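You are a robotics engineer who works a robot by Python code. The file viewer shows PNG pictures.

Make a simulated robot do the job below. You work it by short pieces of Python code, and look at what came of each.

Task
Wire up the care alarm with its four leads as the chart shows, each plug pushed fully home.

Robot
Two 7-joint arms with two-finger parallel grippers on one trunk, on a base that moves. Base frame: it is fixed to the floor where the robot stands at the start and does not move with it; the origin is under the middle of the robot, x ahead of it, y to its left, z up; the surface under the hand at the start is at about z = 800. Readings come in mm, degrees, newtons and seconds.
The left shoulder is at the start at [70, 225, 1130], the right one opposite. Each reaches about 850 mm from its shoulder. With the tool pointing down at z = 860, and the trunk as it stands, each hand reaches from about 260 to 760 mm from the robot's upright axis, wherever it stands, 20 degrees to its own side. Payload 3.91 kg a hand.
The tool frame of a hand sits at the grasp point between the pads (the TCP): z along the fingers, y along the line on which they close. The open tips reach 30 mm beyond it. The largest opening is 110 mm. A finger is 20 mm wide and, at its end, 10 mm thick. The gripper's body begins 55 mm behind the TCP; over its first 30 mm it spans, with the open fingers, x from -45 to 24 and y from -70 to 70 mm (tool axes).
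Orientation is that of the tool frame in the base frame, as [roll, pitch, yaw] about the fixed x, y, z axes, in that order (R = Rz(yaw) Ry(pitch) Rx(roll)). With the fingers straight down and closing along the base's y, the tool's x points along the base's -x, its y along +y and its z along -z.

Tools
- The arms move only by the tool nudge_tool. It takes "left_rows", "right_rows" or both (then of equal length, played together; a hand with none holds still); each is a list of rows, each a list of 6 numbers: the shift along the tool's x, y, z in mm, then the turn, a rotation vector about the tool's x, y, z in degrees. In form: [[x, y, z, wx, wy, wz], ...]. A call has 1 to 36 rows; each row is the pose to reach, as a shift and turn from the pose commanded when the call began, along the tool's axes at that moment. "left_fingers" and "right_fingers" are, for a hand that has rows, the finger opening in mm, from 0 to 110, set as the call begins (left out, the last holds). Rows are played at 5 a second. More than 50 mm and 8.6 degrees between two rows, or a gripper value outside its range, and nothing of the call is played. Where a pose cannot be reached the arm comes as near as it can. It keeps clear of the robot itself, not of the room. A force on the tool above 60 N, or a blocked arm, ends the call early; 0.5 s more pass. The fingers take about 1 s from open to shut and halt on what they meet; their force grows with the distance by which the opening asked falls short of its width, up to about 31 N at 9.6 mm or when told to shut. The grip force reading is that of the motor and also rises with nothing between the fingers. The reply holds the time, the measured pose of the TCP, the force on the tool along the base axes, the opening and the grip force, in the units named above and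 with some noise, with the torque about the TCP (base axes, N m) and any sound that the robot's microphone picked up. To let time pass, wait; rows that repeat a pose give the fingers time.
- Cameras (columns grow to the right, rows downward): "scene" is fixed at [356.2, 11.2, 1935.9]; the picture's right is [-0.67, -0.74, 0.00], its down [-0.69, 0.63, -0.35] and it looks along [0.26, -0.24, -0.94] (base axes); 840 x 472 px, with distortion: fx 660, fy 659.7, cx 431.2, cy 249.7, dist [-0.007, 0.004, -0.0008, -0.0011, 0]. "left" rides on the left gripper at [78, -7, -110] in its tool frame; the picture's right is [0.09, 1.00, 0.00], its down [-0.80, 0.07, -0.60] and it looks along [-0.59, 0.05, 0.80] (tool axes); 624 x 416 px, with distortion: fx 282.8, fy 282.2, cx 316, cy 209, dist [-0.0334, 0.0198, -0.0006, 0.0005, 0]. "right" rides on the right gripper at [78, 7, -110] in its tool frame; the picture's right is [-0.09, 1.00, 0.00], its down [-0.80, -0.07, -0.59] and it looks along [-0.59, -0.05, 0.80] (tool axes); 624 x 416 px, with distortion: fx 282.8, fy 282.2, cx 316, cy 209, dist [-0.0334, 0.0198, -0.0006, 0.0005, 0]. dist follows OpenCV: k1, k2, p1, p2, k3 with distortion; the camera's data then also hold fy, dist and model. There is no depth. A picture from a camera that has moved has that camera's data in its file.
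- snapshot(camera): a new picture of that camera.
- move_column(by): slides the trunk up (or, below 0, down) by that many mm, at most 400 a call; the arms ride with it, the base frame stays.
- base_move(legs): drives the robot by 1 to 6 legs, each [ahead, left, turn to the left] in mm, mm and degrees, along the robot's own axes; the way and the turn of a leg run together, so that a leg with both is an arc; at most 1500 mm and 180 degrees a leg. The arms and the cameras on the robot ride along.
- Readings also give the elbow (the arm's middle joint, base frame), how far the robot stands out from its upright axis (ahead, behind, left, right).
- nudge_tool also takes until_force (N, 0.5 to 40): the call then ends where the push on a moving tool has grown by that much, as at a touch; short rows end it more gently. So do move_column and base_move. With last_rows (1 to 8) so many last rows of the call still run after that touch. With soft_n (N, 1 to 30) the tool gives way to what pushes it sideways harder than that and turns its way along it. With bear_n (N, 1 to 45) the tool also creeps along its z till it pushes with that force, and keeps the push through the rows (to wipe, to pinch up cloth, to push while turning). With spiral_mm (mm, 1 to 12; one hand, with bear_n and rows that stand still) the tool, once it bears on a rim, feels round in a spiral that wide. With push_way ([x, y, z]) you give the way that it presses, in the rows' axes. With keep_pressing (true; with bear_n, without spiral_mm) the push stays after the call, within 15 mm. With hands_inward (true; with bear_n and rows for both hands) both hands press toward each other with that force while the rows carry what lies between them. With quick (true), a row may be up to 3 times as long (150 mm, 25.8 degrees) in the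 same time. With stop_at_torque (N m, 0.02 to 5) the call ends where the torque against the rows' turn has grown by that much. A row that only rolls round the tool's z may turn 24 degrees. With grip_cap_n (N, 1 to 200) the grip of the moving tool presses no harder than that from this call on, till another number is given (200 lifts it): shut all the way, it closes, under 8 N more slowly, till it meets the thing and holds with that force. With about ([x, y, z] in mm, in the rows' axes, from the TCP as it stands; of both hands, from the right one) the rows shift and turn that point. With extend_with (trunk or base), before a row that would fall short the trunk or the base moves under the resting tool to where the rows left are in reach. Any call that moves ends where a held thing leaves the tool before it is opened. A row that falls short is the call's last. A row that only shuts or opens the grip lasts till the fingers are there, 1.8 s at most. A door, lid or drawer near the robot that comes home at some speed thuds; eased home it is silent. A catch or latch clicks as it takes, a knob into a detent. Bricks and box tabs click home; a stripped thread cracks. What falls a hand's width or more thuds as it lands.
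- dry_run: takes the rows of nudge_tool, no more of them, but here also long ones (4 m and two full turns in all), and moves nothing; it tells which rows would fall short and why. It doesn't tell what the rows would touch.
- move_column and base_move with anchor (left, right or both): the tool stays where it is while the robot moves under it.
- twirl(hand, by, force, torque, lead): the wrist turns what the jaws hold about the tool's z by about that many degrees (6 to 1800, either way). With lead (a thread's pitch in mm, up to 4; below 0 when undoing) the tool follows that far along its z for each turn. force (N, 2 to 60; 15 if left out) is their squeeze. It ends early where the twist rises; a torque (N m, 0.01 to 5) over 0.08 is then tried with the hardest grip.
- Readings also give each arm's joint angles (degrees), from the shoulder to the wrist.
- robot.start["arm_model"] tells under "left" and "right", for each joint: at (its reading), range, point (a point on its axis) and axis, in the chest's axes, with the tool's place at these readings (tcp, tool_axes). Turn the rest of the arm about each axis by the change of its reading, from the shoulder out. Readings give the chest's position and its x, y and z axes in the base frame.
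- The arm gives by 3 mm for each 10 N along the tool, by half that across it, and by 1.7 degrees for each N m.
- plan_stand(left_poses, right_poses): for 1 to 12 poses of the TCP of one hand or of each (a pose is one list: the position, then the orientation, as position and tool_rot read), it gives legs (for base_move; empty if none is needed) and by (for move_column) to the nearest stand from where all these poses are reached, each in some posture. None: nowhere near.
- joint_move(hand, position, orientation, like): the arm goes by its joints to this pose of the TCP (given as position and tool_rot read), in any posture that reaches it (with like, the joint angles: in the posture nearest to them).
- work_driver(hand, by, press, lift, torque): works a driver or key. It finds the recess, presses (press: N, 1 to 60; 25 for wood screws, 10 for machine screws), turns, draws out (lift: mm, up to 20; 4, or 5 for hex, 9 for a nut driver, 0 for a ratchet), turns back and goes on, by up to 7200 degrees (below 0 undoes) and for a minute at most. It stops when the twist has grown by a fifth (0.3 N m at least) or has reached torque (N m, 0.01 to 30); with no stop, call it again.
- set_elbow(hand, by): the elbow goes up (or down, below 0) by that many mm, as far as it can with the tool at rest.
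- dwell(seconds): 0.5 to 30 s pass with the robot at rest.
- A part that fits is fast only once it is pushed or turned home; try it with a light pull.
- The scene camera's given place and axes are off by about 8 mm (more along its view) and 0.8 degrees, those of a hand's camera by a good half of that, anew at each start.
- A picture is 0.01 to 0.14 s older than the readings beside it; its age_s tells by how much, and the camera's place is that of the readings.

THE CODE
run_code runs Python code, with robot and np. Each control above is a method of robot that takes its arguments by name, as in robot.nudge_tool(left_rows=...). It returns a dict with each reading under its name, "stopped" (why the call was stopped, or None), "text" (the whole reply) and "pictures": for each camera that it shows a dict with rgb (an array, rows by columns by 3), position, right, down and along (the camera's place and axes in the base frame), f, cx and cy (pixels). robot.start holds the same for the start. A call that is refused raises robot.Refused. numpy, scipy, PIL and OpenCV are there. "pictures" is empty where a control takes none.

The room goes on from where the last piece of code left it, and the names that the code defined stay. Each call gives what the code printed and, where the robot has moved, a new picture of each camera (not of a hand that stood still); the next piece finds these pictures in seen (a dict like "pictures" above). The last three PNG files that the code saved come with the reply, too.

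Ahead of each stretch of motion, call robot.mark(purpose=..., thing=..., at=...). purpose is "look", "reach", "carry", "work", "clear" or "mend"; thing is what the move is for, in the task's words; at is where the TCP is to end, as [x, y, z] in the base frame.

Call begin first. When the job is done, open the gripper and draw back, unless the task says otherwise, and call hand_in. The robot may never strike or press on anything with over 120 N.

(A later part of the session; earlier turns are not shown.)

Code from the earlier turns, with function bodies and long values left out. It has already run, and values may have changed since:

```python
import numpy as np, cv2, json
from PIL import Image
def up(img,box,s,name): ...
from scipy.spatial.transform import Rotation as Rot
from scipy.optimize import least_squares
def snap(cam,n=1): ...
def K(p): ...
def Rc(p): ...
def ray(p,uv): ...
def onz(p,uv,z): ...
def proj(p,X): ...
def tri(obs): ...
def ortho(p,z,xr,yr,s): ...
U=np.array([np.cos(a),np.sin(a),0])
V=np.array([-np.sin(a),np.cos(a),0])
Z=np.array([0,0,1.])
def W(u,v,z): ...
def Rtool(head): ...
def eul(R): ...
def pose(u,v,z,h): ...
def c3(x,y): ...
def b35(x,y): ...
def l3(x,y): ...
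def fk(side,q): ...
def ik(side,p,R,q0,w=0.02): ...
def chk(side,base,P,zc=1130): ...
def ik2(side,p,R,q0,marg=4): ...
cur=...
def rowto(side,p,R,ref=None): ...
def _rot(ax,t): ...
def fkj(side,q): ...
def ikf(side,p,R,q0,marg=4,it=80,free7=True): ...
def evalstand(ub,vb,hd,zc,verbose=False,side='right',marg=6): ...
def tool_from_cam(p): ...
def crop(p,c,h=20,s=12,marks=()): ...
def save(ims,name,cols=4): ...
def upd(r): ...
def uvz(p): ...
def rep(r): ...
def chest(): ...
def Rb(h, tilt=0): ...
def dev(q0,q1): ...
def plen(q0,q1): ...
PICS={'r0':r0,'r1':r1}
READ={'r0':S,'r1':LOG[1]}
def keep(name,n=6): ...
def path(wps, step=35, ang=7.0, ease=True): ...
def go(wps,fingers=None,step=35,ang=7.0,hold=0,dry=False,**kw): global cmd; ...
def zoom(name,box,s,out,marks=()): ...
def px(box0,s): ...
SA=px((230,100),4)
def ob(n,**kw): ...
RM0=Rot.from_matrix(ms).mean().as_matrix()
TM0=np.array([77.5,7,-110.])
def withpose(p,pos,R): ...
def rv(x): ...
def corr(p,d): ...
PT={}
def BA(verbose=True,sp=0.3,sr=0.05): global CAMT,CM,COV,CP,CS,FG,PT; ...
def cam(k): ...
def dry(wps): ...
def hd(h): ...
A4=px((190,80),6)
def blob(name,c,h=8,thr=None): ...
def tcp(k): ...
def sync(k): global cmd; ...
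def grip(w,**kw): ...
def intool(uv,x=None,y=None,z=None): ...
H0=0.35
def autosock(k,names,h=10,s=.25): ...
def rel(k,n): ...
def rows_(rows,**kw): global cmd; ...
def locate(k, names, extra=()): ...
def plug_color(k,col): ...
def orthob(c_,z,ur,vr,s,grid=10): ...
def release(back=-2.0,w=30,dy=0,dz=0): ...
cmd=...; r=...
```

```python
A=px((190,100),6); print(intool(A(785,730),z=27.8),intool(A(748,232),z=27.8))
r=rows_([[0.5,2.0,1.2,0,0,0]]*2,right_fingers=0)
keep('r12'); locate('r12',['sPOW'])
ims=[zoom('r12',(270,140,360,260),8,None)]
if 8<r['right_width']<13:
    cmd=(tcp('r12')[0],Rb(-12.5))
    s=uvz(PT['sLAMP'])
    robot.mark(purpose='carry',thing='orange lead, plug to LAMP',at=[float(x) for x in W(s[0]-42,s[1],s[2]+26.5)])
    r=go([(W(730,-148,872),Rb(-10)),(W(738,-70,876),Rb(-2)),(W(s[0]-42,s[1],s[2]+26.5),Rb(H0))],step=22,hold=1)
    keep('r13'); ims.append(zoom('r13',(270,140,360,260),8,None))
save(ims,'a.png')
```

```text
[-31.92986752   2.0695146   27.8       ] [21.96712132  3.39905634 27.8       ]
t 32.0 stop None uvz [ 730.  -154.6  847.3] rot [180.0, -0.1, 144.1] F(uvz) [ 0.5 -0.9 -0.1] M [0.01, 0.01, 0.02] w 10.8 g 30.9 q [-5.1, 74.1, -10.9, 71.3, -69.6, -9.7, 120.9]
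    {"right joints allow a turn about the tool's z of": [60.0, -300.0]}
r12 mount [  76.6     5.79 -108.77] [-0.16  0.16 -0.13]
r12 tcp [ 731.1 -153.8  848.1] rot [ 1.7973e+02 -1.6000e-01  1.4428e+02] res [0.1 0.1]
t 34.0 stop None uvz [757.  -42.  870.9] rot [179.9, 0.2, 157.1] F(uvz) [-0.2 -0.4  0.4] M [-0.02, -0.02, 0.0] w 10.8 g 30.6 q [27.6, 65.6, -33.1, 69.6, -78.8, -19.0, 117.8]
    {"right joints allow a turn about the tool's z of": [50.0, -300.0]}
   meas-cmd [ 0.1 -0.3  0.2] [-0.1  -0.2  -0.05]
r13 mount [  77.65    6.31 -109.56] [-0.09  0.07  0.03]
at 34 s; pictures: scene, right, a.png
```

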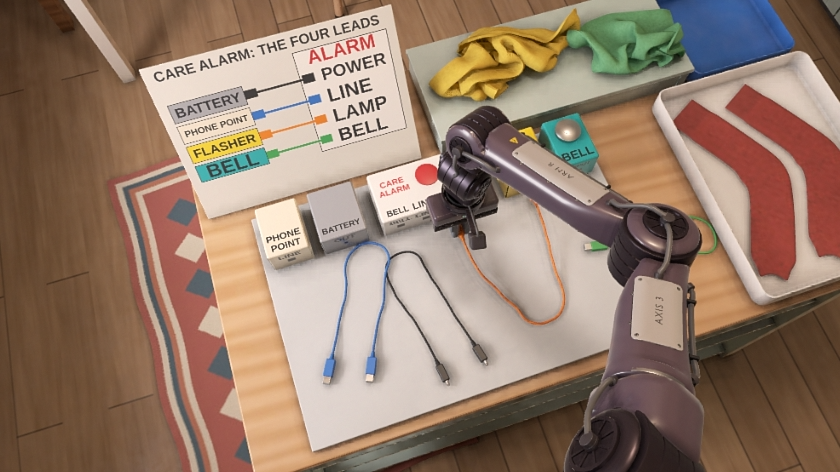

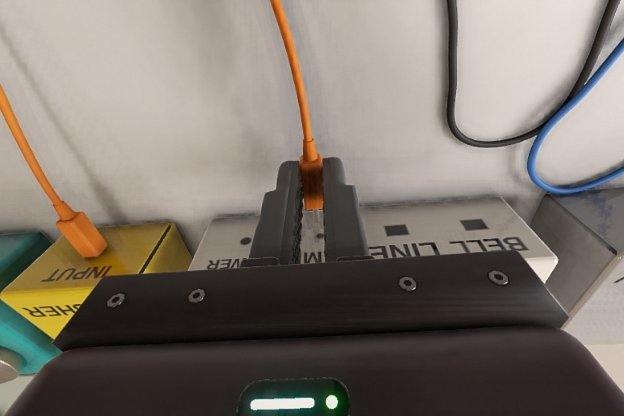

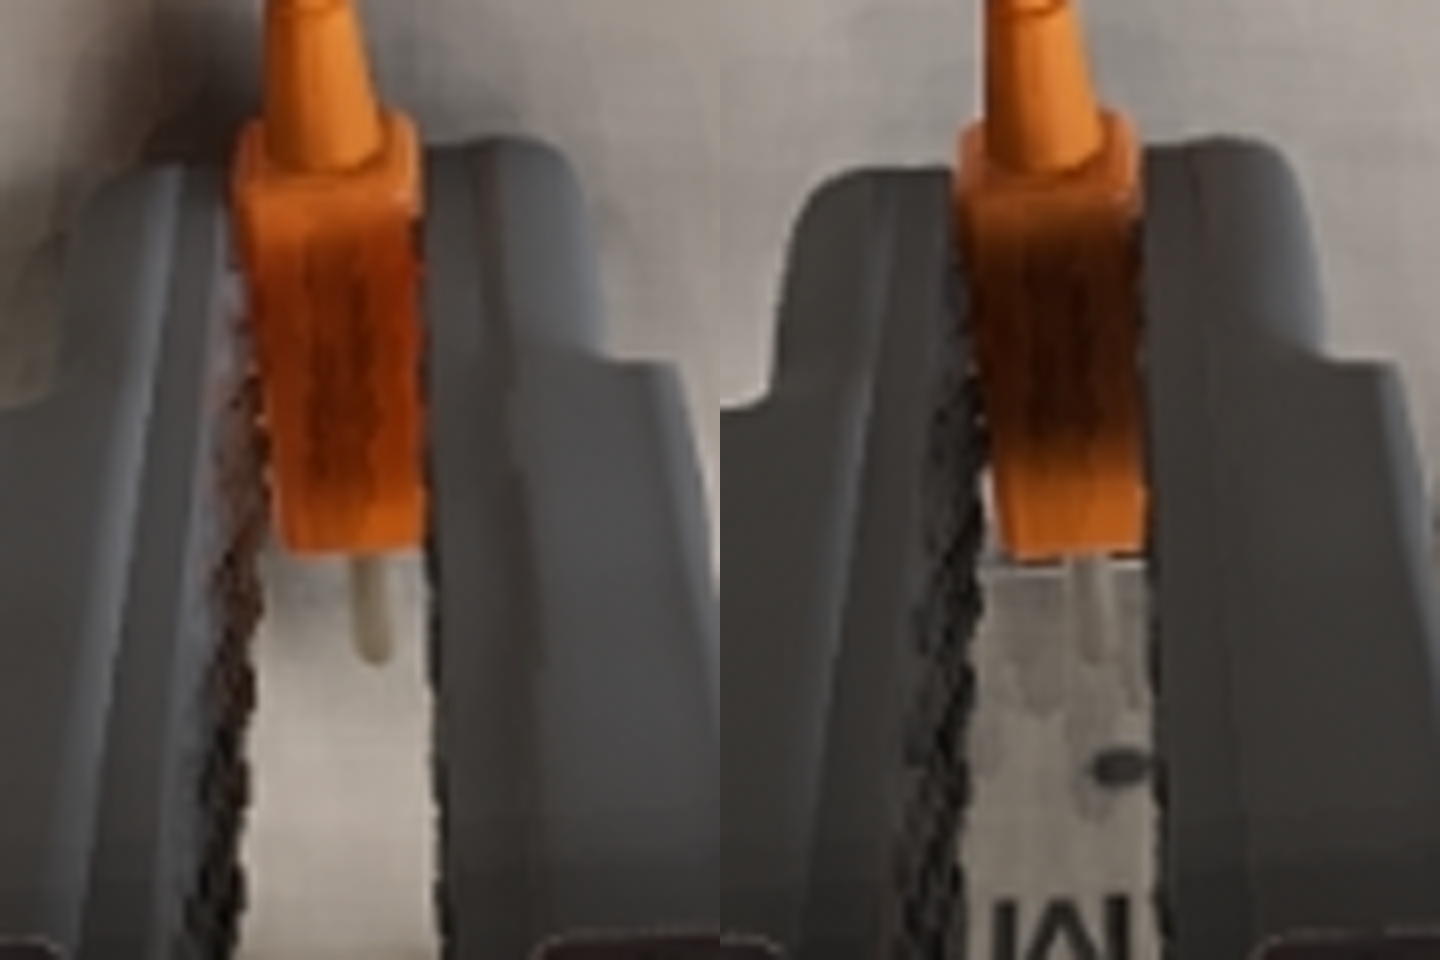

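```python
C=px((270,140),8)
for k in ('r8','r9'): autosock(k,['sPOW','sLAMP','sBELL'])
autosock('r13',['sLINE','sABELL'])
uv=proj(cam('r13'),PT['sPOW'])[0]; b=blob('r13',uv,6); print(uv,b); ob('sPOW',r13=b+(.4,))
ob('sLAMP',r13=C(1120-720,767))
# fold the TCP readings into the pictures' poses (both are noisy)
def fuse(k):
    p=PICS[k]
    if p.get('fused'): return
    Rr=Rot.from_euler('xyz',READ[k]['right_tool_rot'],degrees=True).as_matrix(); pr=np.array(READ[k]['right_position'])
    Rm=Rot.from_matrix([Rc(p),Rr@RM0]).mean().as_matrix(); pos=(p['position']+pr+Rr@TM0)/2
    p.update(position=pos,right=Rm[:,0],down=Rm[:,1],along=Rm[:,2],fused=True); CP.pop(k,None)
ms=np.array([Rot.from_euler('xyz',READ[k]['right_tool_rot'],degrees=True).as_matrix().T@(PICS[k]['position']-READ[k]['right_position']) for k in READ]); print(ms.mean(0),ms.std(0))
for k in READ: fuse(k)
BA(sp=.55,sr=.07)
print('socket in tool',rel('r13','sLAMP'),'tcp',uvz(tcp('r13')[0]))
locate('r12',['sPOW'])
print('tip',intool(C(374,666),z=27))
```

```text
sPOW r8 [494.4 191.6] [494.5 191.5]
sLAMP r8 [581.3 185.1] [581.3 185.1]
sBELL r8 [151.8 217.2] [151.8 217.2]
sPOW r9 [494.6 191.2] [494.6 191.2]
sLAMP r9 [581.7 184.4] [581.7 184.5]
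sBELL r9 [152.  217.8] [152.  217.8]
sLINE r13 [395.7 229.8] [395.9 229.9]
sABELL r13 [474.1 224.1] [473.7 224.3]
[245.53471812 240.58399283] (np.float64(245.38553909545766), np.float64(240.6981261650152))
[  77.36547862    6.39127353 -109.75249663] [0.56760326 0.9515618  0.68225172]
cost 35.6 n 135 mount [ 1.9  -3.39  2.5  -0.57  0.11  0.28] +- [0.28 0.45 0.61 0.1  0.1  0.07] scene [ 0.32 -2.87  3.8   0.84 -0.39 -0.45] fing [-0.57  1.06  0.09]
r0 [-0.07  0.26 -0.03 -0.03 -0.01  0.02]
r1 [ 0.41 -0.02  0.19  0.01  0.06 -0.04]
r13 [ 0.21 -0.22  0.01  0.01  0.01  0.  ]
r2 [-0.01  0.59 -0.05 -0.04 -0.01  0.02]
r3 [-0.26  0.18  0.05 -0.   -0.03  0.  ]
r4 [ 0.13 -0.19 -0.28  0.01  0.02  0.03]
r5 [-0.14  0.31  0.07 -0.01 -0.01  0.01]
r6 [ 0.13 -0.35  0.35  0.02 -0.01 -0.01]
r8 [-0.16  0.24  0.21 -0.01 -0.    0.  ]
r9 [-0.22 -0.29  0.04  0.01 -0.02 -0.01]
B1top [594.9 246.2 828.3] [1.7 1.9 3.9]
B2top [575.6 178.3 827.3] [1.5 1.8 3.9]
G2top [ 656.9 -275.6  825.2] [0.6 0.8 1.7]
K1top [526.7  67.8 823.7] [1.3 1.6 2.7]
O1f [ 744.3 -160.   828.9] [2.9 0.4 3.7]
O1rel [ 709.2 -151.8  819.4] [0.7 0.3 1.3]
O1tip [ 761.2 -161.8  820.3] [0.7 0.3 1.1]
O2f [ 735.9 -230.2  822.4] [3.9 3.1 7.3]
O2r [ 706.6 -224.3  822.6] [1.6 1.3 4.1]
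O2rel [ 695.5 -222.7  821. ] [0.6 0.5 1.4]
O2tip [ 747.8 -232.3  821. ] [0.6 0.5 1.2]
cornL [472.7 307.8 814. ] [1.1 2.3 2.8]
cornR [ 478.6 -348.6  812.2] [0.9 1.1 3.9]
gr1 [ 842.4 -105.9  876.1] [0.9 0.5 1. ]
gr2 [840.8 -58.5 876.7] [1.  0.4 1. ]
gr3 [ 882.4 -105.8  876.2] [1.  0.5 1. ]
gr4 [881.2 -57.7 876.8] [1.  0.5 1. ]
lampL [813.8 -18.1 872.7] [1.6 0.6 1.2]
red [864.5 -16.  877.4] [1.  0.5 1. ]
sABELL [798.8  55.1 844. ] [0.8 0.5 0.9]
sBAT [798.9 159.5 844.1] [1.2 0.9 0.9]
sBELL [ 801.5 -291.5  844.1] [0.5 0.6 0.8]
sFL [ 800.6 -191.8  844. ] [0.6 0.4 0.9]
sLAMP [799.3 -41.  844.1] [0.6 0.4 0.8]
sLINE [799.   7. 844.] [0.7 0.4 0.8]
sPOW [799.7 -88.8 844. ] [0.5 0.3 0.8]
[('O1rel', 'r1', array([ 1. , -0.3])), ('lampL', 'r1', array([ 1.1, -0.2])), ('K1top', 'r1', array([-1.3,  0.4])), ('sBAT', 'sc', array([-0.8, -0.3])), ('K1top', 'sc', array([0.3, 0.8]))]
socket in tool [-42.48772129   0.61083637  26.51959909] tcp [756.73209941 -41.99514388 870.47143286]
r12 tcp [ 730.9 -153.4  848.3] rot [ 1.7982e+02 -1.0000e-01  1.4422e+02] res [0.2 0.1]
tip [-32.31743888  -0.49571601  27.        ]
at 34 s; pictures: none, as the robot has not moved
```

```python
def insert(dy,dz,gap,depth,over=8.0,F=25,stp=1.5,rot=(0,0,0)):
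    rot=np.array(rot,float)
    pre=max(gap-3,1)
    rows=[[-pre*.5,dy*.7,dz*.7,*(rot*.7)],[-pre*.85,dy,dz,*rot],[-pre,dy,dz,*rot]]
    n=int(np.ceil((gap+depth+over-pre)/stp))
    rows+=[[-x,dy,dz,*rot] for x in np.linspace(pre,gap+depth+over,n+1)[1:]]
    return rows_(rows,until_force=F)
robot.mark(purpose='work',thing='orange plug into LAMP',at=[float(x) for x in W(782,-41,871)])
r=insert(0.9,-0.6,10,15)
keep('r14'); fuse('r14'); locate('r14',['sLINE','sABELL']); print(rel('r14','sLAMP')); zoom('r14',(240,120,390,270),6,'a.png')
```

```text
t 38.5 stop None uvz [781.6 -41.  871.6] rot [179.9, -0.7, 157.3] F(uvz) [-15.7   0.9   3.6] M [0.15, 0.17, 0.02] w 10.8 g 31.3 q [37.7, 61.4, -38.9, 57.6, -80.2, -19.7, 111.3]
    {"right joints allow a turn about the tool's z of": [60.0, -300.0], 'heard': 'snap'}
r14 mount [  76.84    7.31 -109.86] [-0.04 -0.1  -0.06]
r14 tcp [781.9 -41.3 871.4] rot [179.9   -0.66 157.3 ] res [ 0.  -0.  -0.1  0. ]
[-17.66454478   0.03887669  27.11785664]
at 38 s; pictures: scene, right, a.png
```

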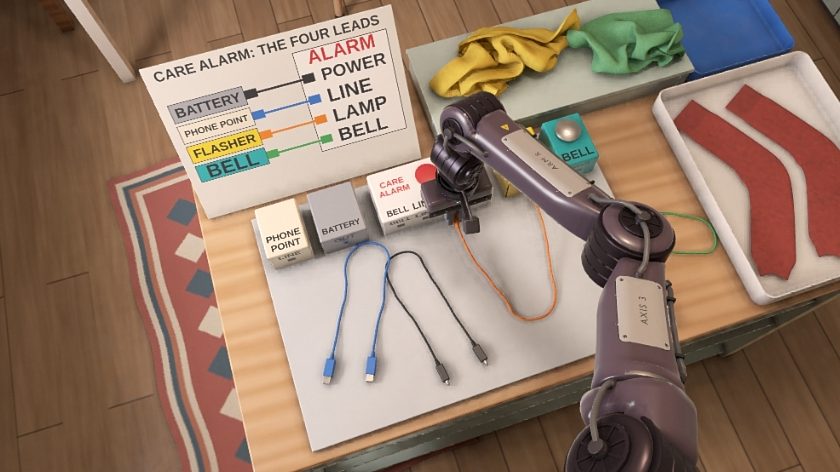

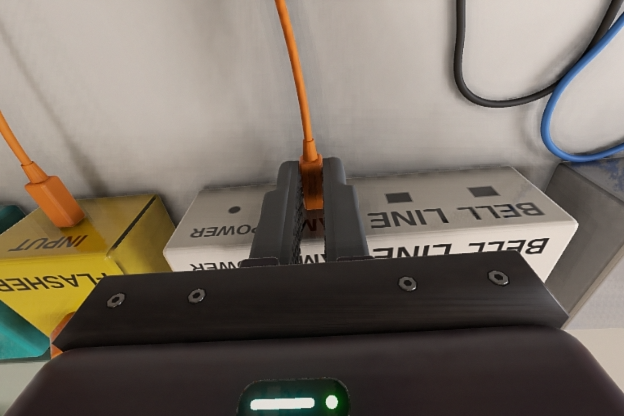

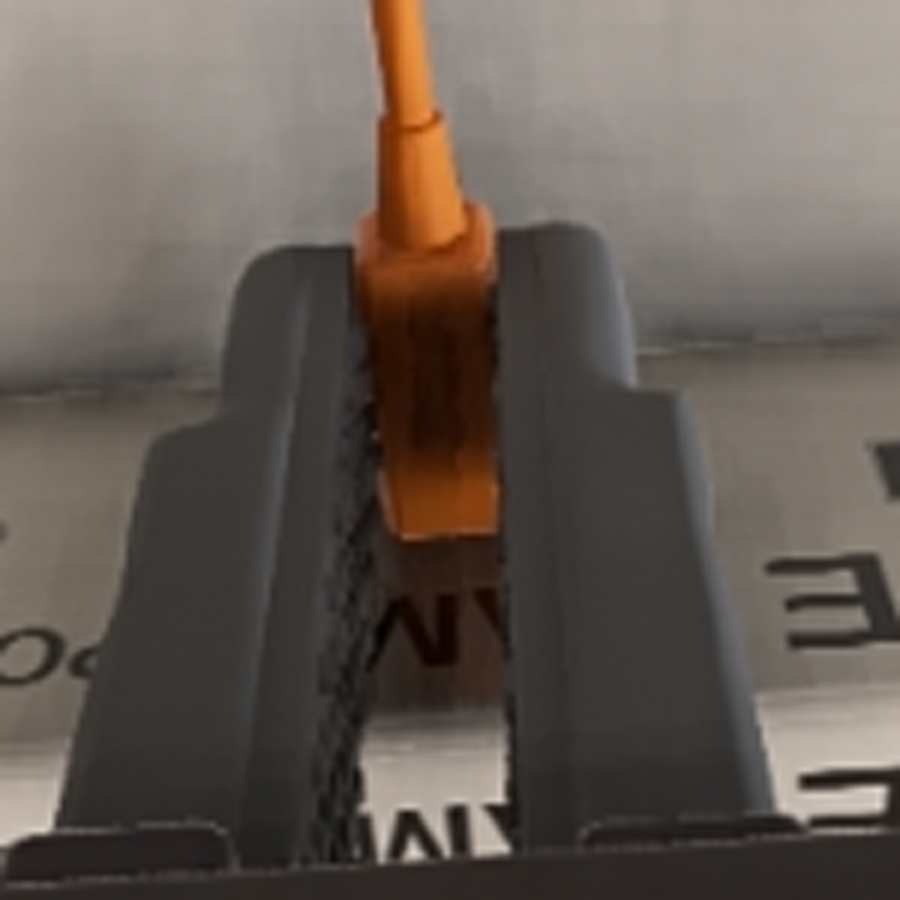

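```python
def pull(d=9.5):
    return rows_([[d*.4,0,0,0,0,0],[d*.8,0,0,0,0,0],[d,0,0,0,0,0],[d,0,0,0,0,0]])
r=pull(9.5)
keep('r15'); fuse('r15'); locate('r15',['sLINE','sABELL']); print(rel('r15','sLAMP'))
zoom('r13',(424,0,624,210),5,'a.png')
PICS['sc2']=snap('scene',6)
Image.fromarray(orthob(cam('sc2'),820,(440,900),(-480,400),1.7,grid=50)).save('b.png')
```

```text
t 39.3 stop None uvz [781.  -41.  871.2] rot [179.8, 0.5, 157.2] F(uvz) [2.1 0.5 1.4] M [-0.01, -0.1, 0.03] w 10.8 g 31.3 q [35.1, 63.2, -37.8, 61.8, -78.9, -19.1, 113.6]
    {"right joints allow a turn about the tool's z of": [60.0, -300.0]}
r15 mount [  77.73    6.68 -109.96] [-0.04  0.09  0.2 ]
r15 tcp [781.3 -41.3 871.1] rot [179.78   0.47 157.07] res [ 0.1 -0.1 -0.1  0.1]
[-17.76660741   0.06602898  27.14776056]
at 39 s; pictures: scene, a.png, b.png
```

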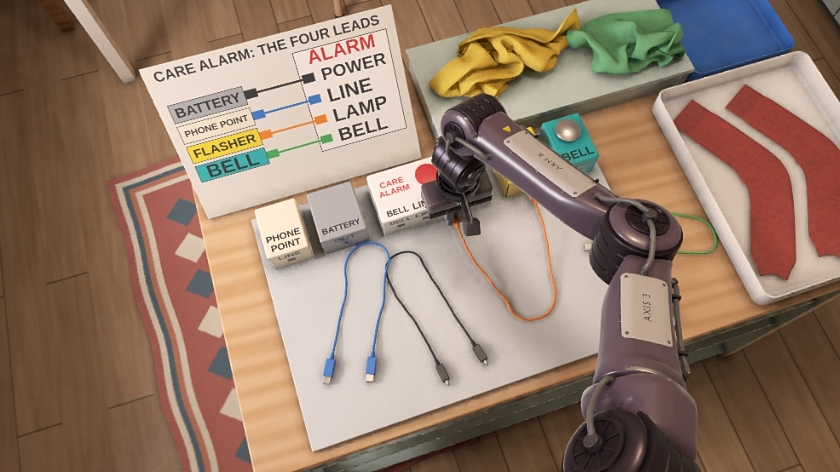

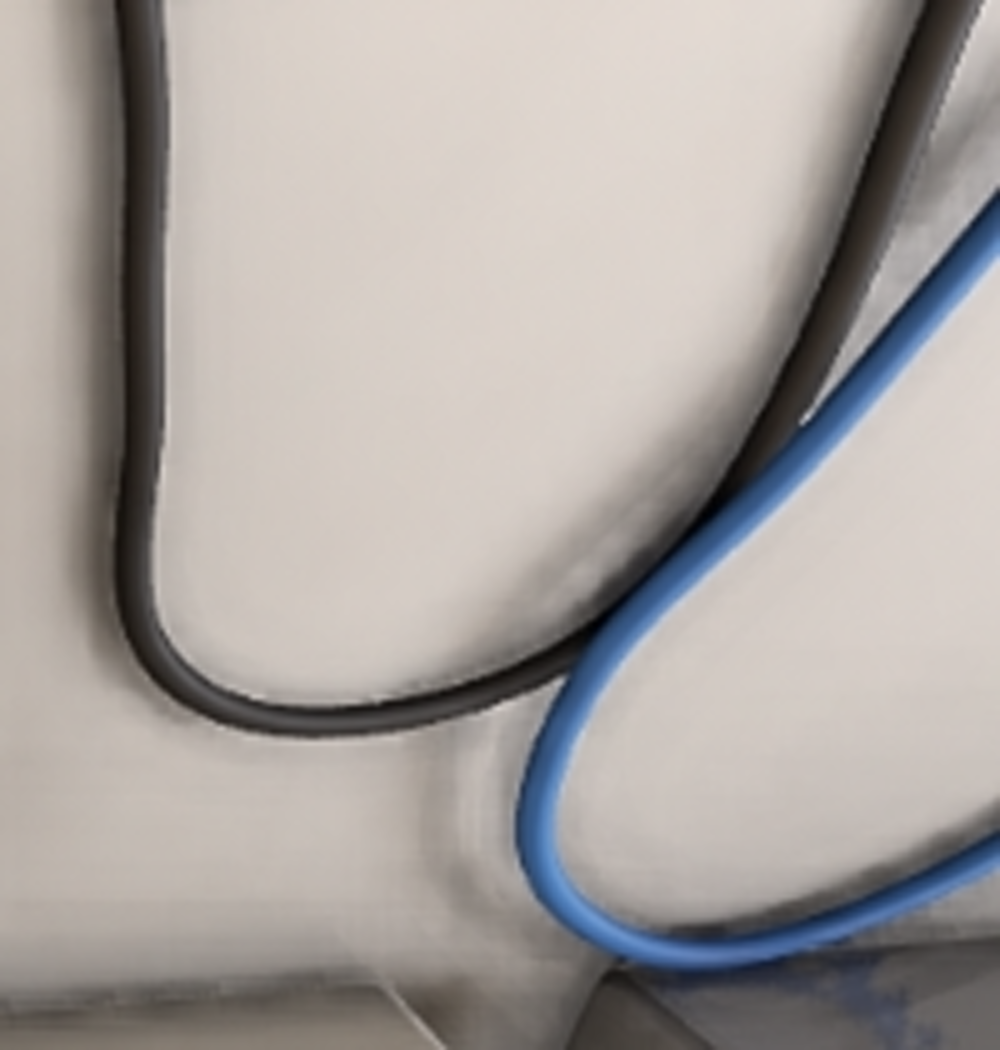

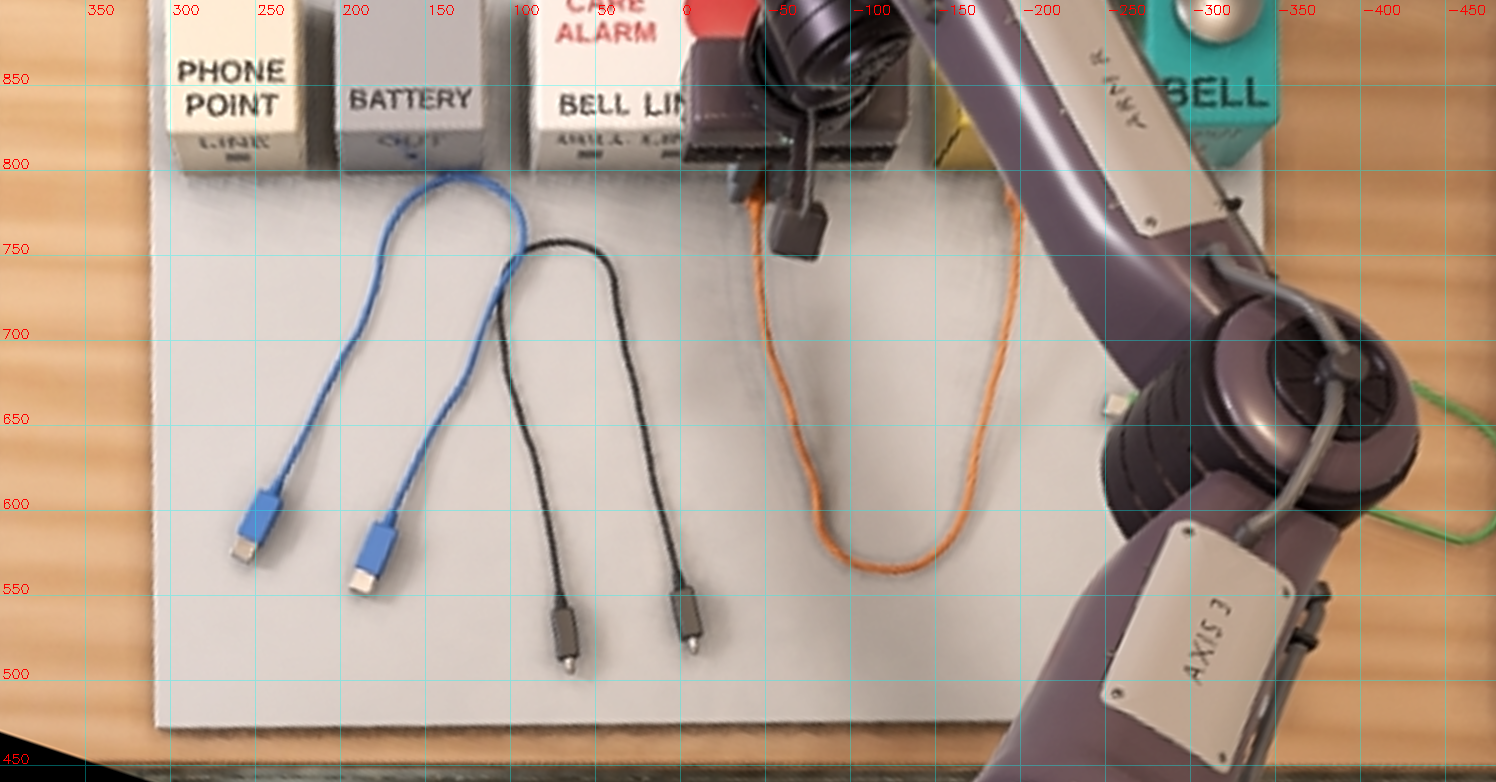

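```python
r=release(back=-1.0,w=30)
cmd=(tcp('r15')[0],Rb(H0))
def dryp(wps,**k):
    out=path(wps,step=140,ang=8.4) if False else wps
    rows=[rowto('right',p,R,cmd) for p,R in out]; print(robot.dry_run(right_rows=rows)['text'])
toB1=[(W(770,-35,915),Rb(5)),(W(700,90,930),Rb(70)),(W(620,220,920),Rb(140)),(W(600,245,890),Rb(155)),(W(600,245,847),Rb(155))]
dryp(toB1)
toPH=[(W(600,250,900),Rb(150)),(W(650,270,920),Rb(70)),(W(740,262,885),Rb(5)),(W(757,262,871),Rb(0)),(W(790,262,871),Rb(0))]
dryp(toB1+toPH)
toB2=[(W(770,260,915),Rb(5)),(W(670,220,925),Rb(80)),(W(580,178,890),Rb(157)),(W(580,178,847),Rb(157))]
toLI=[(W(590,170,960),Rb(150)),(W(640,90,970),Rb(70)),(W(740,7,890),Rb(5)),(W(757,7,871),Rb(0)),(W(790,7,871),Rb(0))]
dryp(toB1+toPH+toB2+toLI)
```

```text
t 40.3 stop None uvz [779.7 -43.2 869. ] rot [179.6, -0.1, 157.1] F(uvz) [ 0.1  0.3 -0.8] M [-0.02, -0.02, 0.0] w 29.9 g 0.1 q [35.4, 62.9, -37.9, 60.8, -79.2, -18.8, 113.0]
    {"right joints allow a turn about the tool's z of": [60.0, -300.0]}
every row is in reach
every row is in reach
every row is in reach
at 40 s; pictures: scene, right
```

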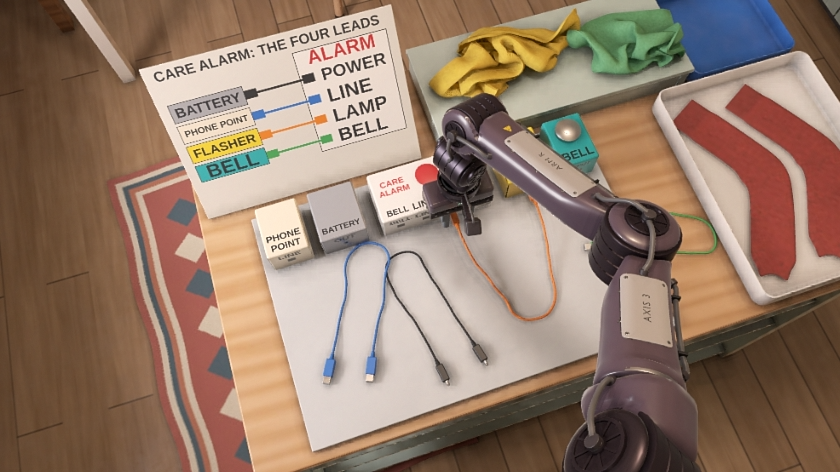

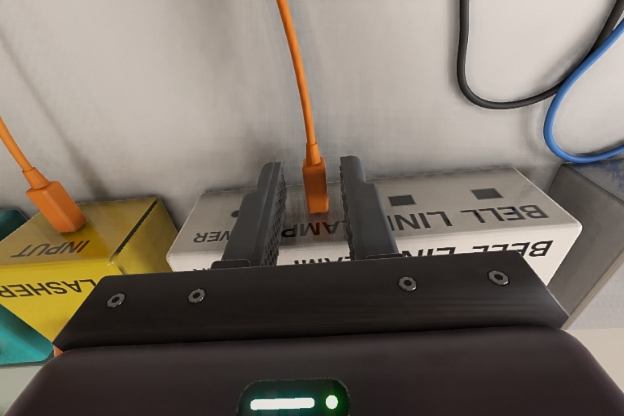

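```python
cmd=(cur['right'][0]+W(.3,.5,.5),Rb(H0))
g=np.array([596,246.5,0])-2.5*hd(155)
robot.mark(purpose='reach',thing='blue lead, plug for the phone point',at=[float(x) for x in W(g[0],g[1],847.5)])
r=go([(W(776,-41,905),Rb(1)),(W(715,60,925),Rb(55)),(W(625,215,915),Rb(132)),(W(g[0],g[1],885),Rb(155)),(W(g[0],g[1],868),Rb(155))],step=28,ang=7.6)
if r:
    keep('r16'); fuse('r16'); zoom('r16',(190,80,450,270),6,'a.png')
```

```text
t 46.0 stop None uvz [599.2 246.4 866.8] rot [-179.8, 0.1, -48.2] F(uvz) [ 0.  -0.3  0.5] M [0.0, 0.01, 0.0] w 29.9 g 0.0 q [75.4, 39.5, -100.2, 87.1, -69.4, -10.4, 19.8]
    {"right joints allow a turn about the tool's z of": [160.0, -210.0]}
   meas-cmd [ 0.9  1.  -1.2] [ 0.2 -0.1 -0.1]
r16 mount [  78.47    6.91 -109.16] [-0.04  0.03  0.14]
at 46 s; pictures: scene, right, a.png
```

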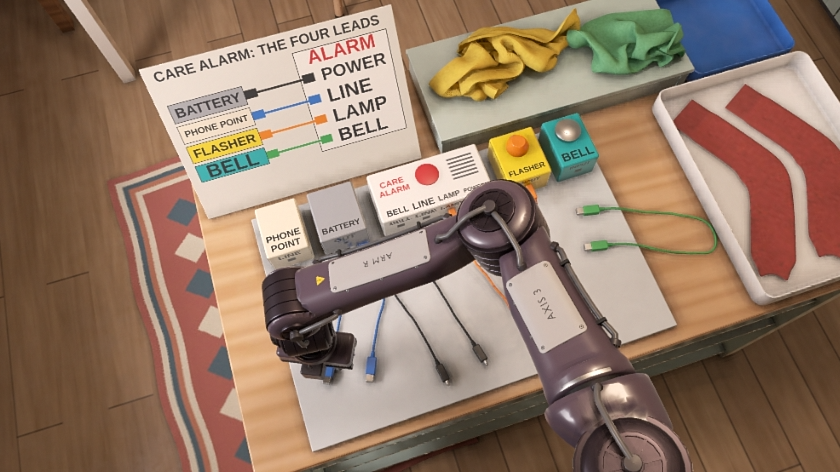

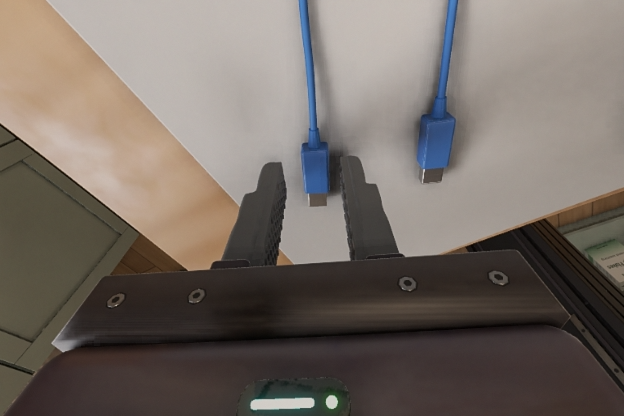

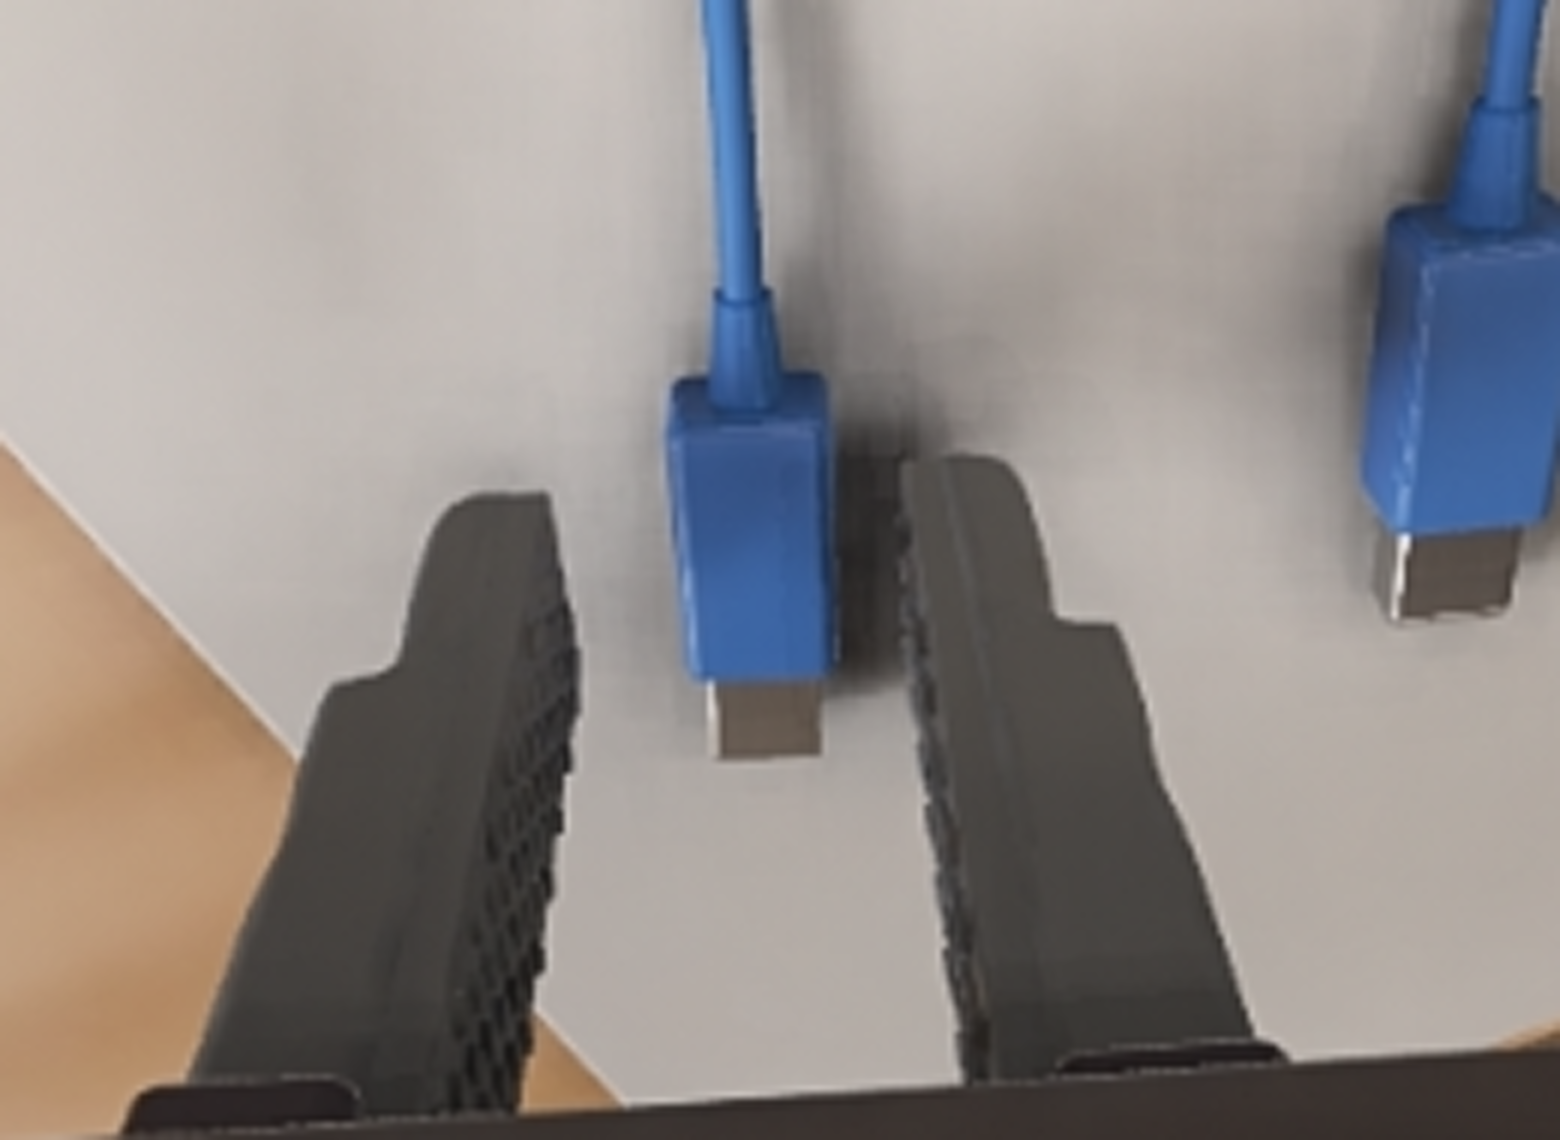

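```python
zt=tcp('r16')[0][2]; print(uvz(tcp('r16')[0]))
zb=zt-815.5
for H in (11,12,13,14):
    print('H',H,'rear bot',intool(A4(749,374),z=zb-.4).round(1),'rear top',intool(A4(749,422),z=zb-H+.5).round(1),'front top L',intool(A4(691,681),z=zb-H+.4).round(1),'R',intool(A4(836,676),z=zb-H+.4).round(1))
for h in (9,10): print('blade',intool(A4(709,760),z=zb-h).round(1),intool(A4(822,755),z=zb-h).round(1))
print('relief',intool(A4(743,292),z=zb-6.5).round(1))
# socket size
c_=cam('r15'); 
def orthoface(c_,s0,hw,hh,s):
    n=W(*hd(H0)); t=np.cross(Z,n)
    a=np.arange(hw,-hw,-1/s); b=np.arange(hh,-hh,-1/s); Bz,At=np.meshgrid(b,a,indexing='ij')
    uv=proj(c_,s0+At.reshape(-1,1)*t+Bz.reshape(-1,1)*Z).reshape(At.shape+(2,)).astype(np.float32)
    im=cv2.remap(c_['rgb'],uv[...,0],uv[...,1],cv2.INTER_CUBIC); ov=im.copy()
    for k in np.arange(-hw,hw,5): cv2.line(ov,(int((hw-k)*s),0),(int((hw-k)*s),9999),(0,255,255) if k else (255,0,0),1)
    for k in np.arange(-hh,hh,5): cv2.line(ov,(0,int((hh-k)*s)),(9999,int((hh-k)*s)),(0,255,255) if k else (255,0,0),1)
    return cv2.addWeighted(im,.6,ov,.4,0)
save([orthoface(c_,PT['sLINE'],15,10,16),orthoface(c_,PT['sABELL'],15,10,16),orthoface(cam('r9'),PT['sBELL'],15,10,16)],'a.png')
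Image.fromarray(orthob(cam('r16'),828,(540,640),(150,280),9)).save('b.png')
```

```text
[599.72247788 246.28290032 866.35735824]
H 11 rear bot [10.1  2.3 50.5] rear top [ 9.8  2.3 40.4] front top L [-18.7  -6.4  40.3] R [-19.4   8.6  40.3]
H 12 rear bot [10.1  2.3 50.5] rear top [10.2  2.3 39.4] front top L [-18.   -6.3  39.3] R [-18.8   8.6  39.3]
H 13 rear bot [10.1  2.3 50.5] rear top [10.7  2.4 38.4] front top L [-17.3  -6.2  38.3] R [-18.1   8.6  38.3]
H 14 rear bot [10.1  2.3 50.5] rear top [11.2  2.4 37.4] front top L [-16.7  -6.1  37.3] R [-17.4   8.6  37.3]
blade [-30.2  -5.8  41.9] [-30.6   6.4  41.9]
blade [-29.4  -5.7  40.9] [-29.9   6.4  40.9]
relief [20.8  2.8 44.4]
at 46 s; pictures: a.png, b.png
```

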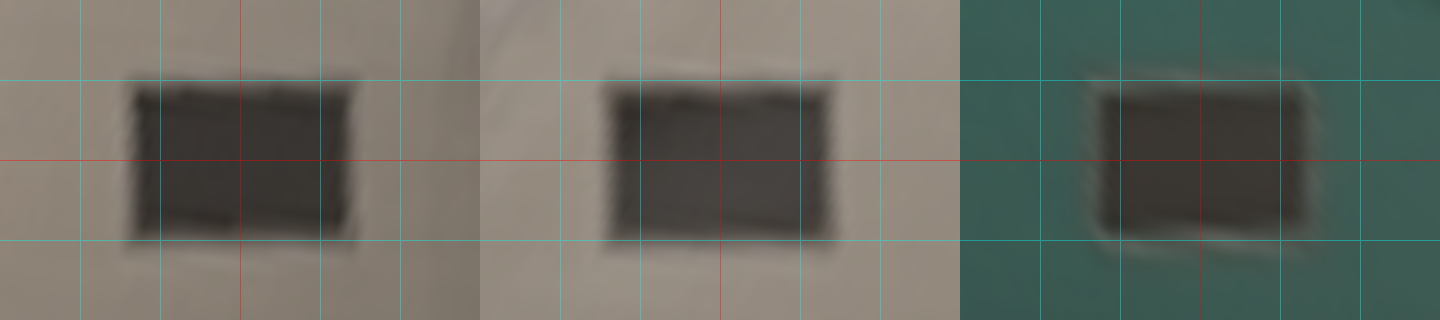

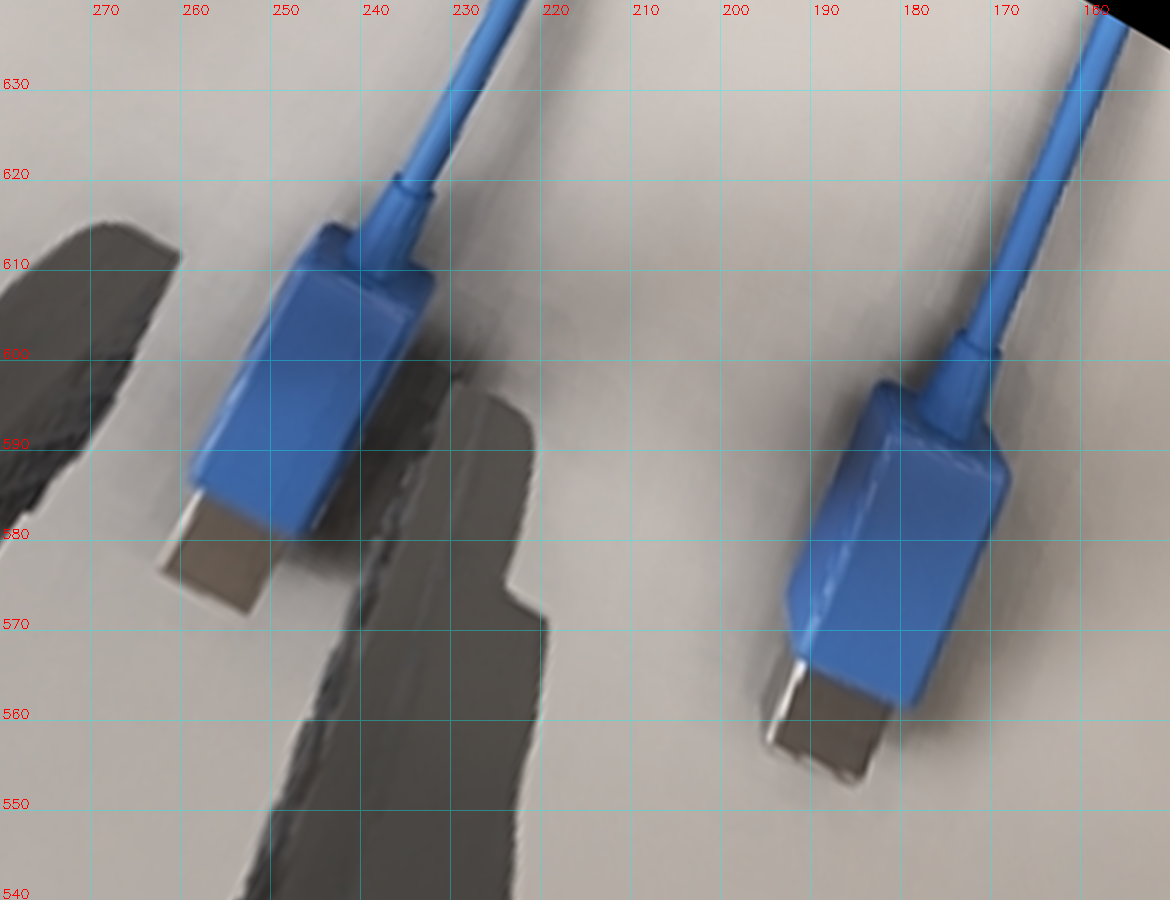

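```python
def descend(dx,dy,dz,wz):
    n=3 if dz<24 else 4
    fr=[.45,.85,1] if n==3 else [.3,.65,.9,1]
    return rows_([[dx*min(1,f*1.6),dy*min(1,f*1.6),dz*f,0,0,wz*min(1,f*1.6)] for f in fr])
r=descend(-1.6,1.7,19.0,2.8)
if abs(r['right_contact_force'][2])<3:
    r=grip(0); keep('r17'); fuse('r17'); print(uvz(tcp('r17')[0]),eul(tcp('r17')[1])); zoom('r17',(240,110,390,260),7,'a.png')
PT['sPH']=onz(cam('sc'),SA(247,637),844); print(uvz(PT['sPH']))
```

```text
t 46.9 stop None uvz [596.2 246.8 848.1] rot [-179.9, 0.1, -51.0] F(uvz) [0.4 0.8 0.2] M [-0.02, 0.0, 0.03] w 29.9 g 0.2 q [73.9, 38.2, -101.8, 85.1, -66.8, -10.8, 21.8]
    {"right joints allow a turn about the tool's z of": [160.0, -210.0]}
t 47.7 stop None uvz [596.4 246.8 848.5] rot [180.0, 0.1, -51.0] F(uvz) [1.3 0.1 1.3] M [-0.01, -0.04, -0.01] w 15.0 g 30.4 q [74.0, 38.2, -101.8, 85.1, -66.9, -10.7, 21.8]
    {'left_mean force': [-0.12, 0.16, 0.21], 'right_mean force': [0.06, -0.4, -0.22], "right joints allow a turn about the tool's z of": [160.0, -210.0]}
r17 mount [  79.71    6.67 -111.64] [-0.07  0.   -0.13]
[597.38271671 246.32903174 849.31211517] [ 1.79963816e+02  9.91140895e-02 -5.09360646e+01]
[797.3964405  257.78649101 844.        ]
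at 48 s; pictures: scene, right, a.png
```

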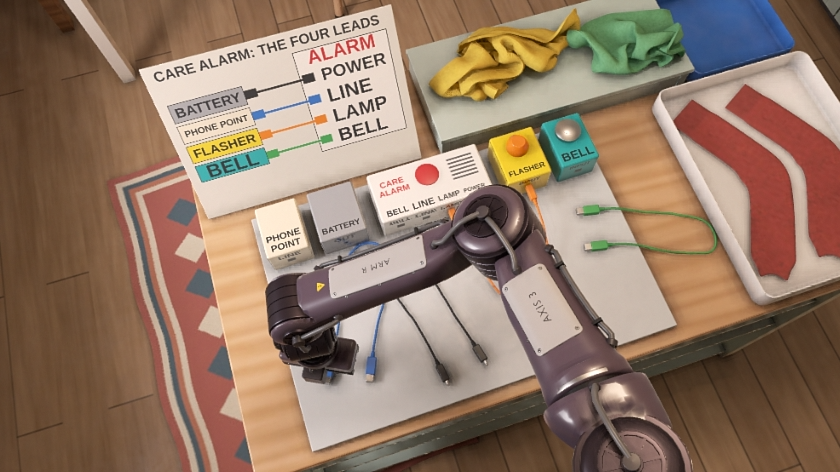

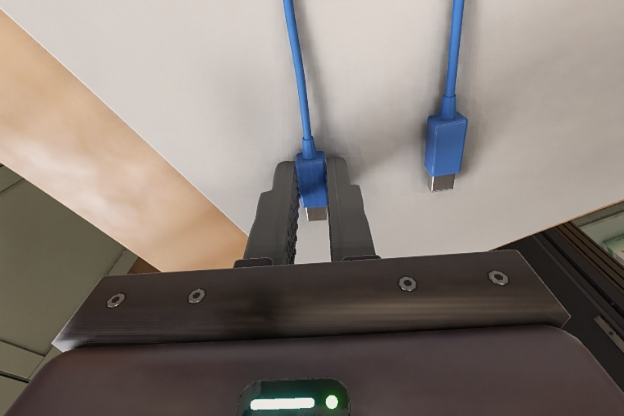

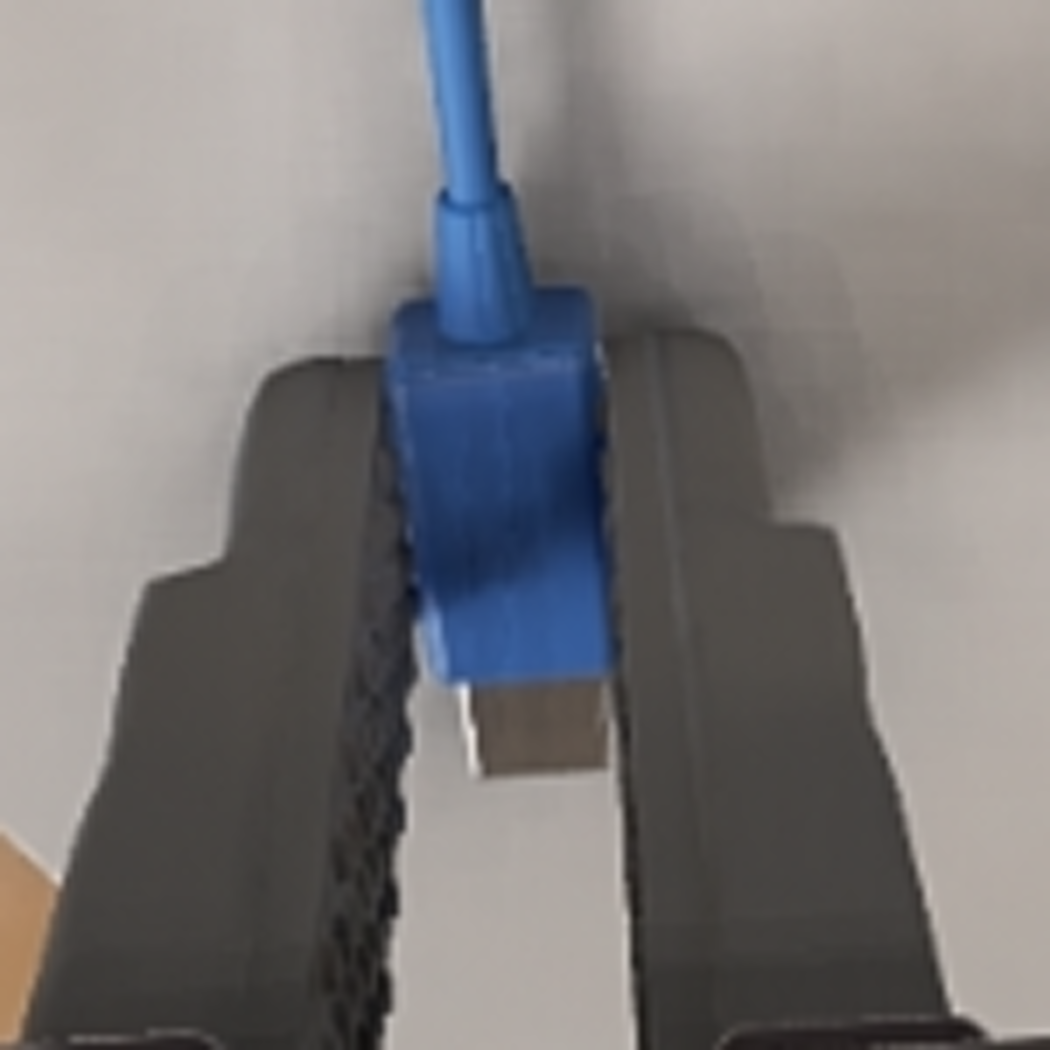

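```python
A=px((240,110),7); print(intool(A(470,778),z=23),intool(A(610,768),z=23))
cmd=(W(596.7,246.6,848.6),Rb(152.3))
s=uvz(PT['sPH'])
robot.mark(purpose='carry',thing='blue lead, plug to the phone point',at=[float(x) for x in W(s[0]-40,s[1],871)])
r=go([(W(596,250,885),Rb(143)),(W(625,272,920),Rb(95)),(W(700,268,900),Rb(30)),(W(740,s[1],877),Rb(4)),(W(s[0]-40,s[1],871),Rb(H0))],step=22,ang=7.6,hold=1)
if r:
    keep('r18'); fuse('r18'); zoom('r18',(170,130,430,280),6,'a.png')
```

```text
[-26.84096129  -5.70757384  23.        ] [-26.857897     6.12706054  23.        ]
t 52.9 stop None uvz [758.3 256.5 873.4] rot [-180.0, 0.0, 157.1] F(uvz) [ 0.8 -0.1  0. ] M [0.02, -0.03, 0.0] w 15.0 g 30.4 q [73.5, 23.7, -90.4, 35.2, -73.3, -3.0, 138.8]
    {"right joints allow a turn about the tool's z of": [40.0, -340.0]}
   meas-cmd [ 0.9 -1.2  2.4] [ 0.    0.   -0.05]
r18 mount [  77.09    7.49 -108.1 ] [-0.06  0.02 -0.02]
at 53 s; pictures: scene, right, a.png
```

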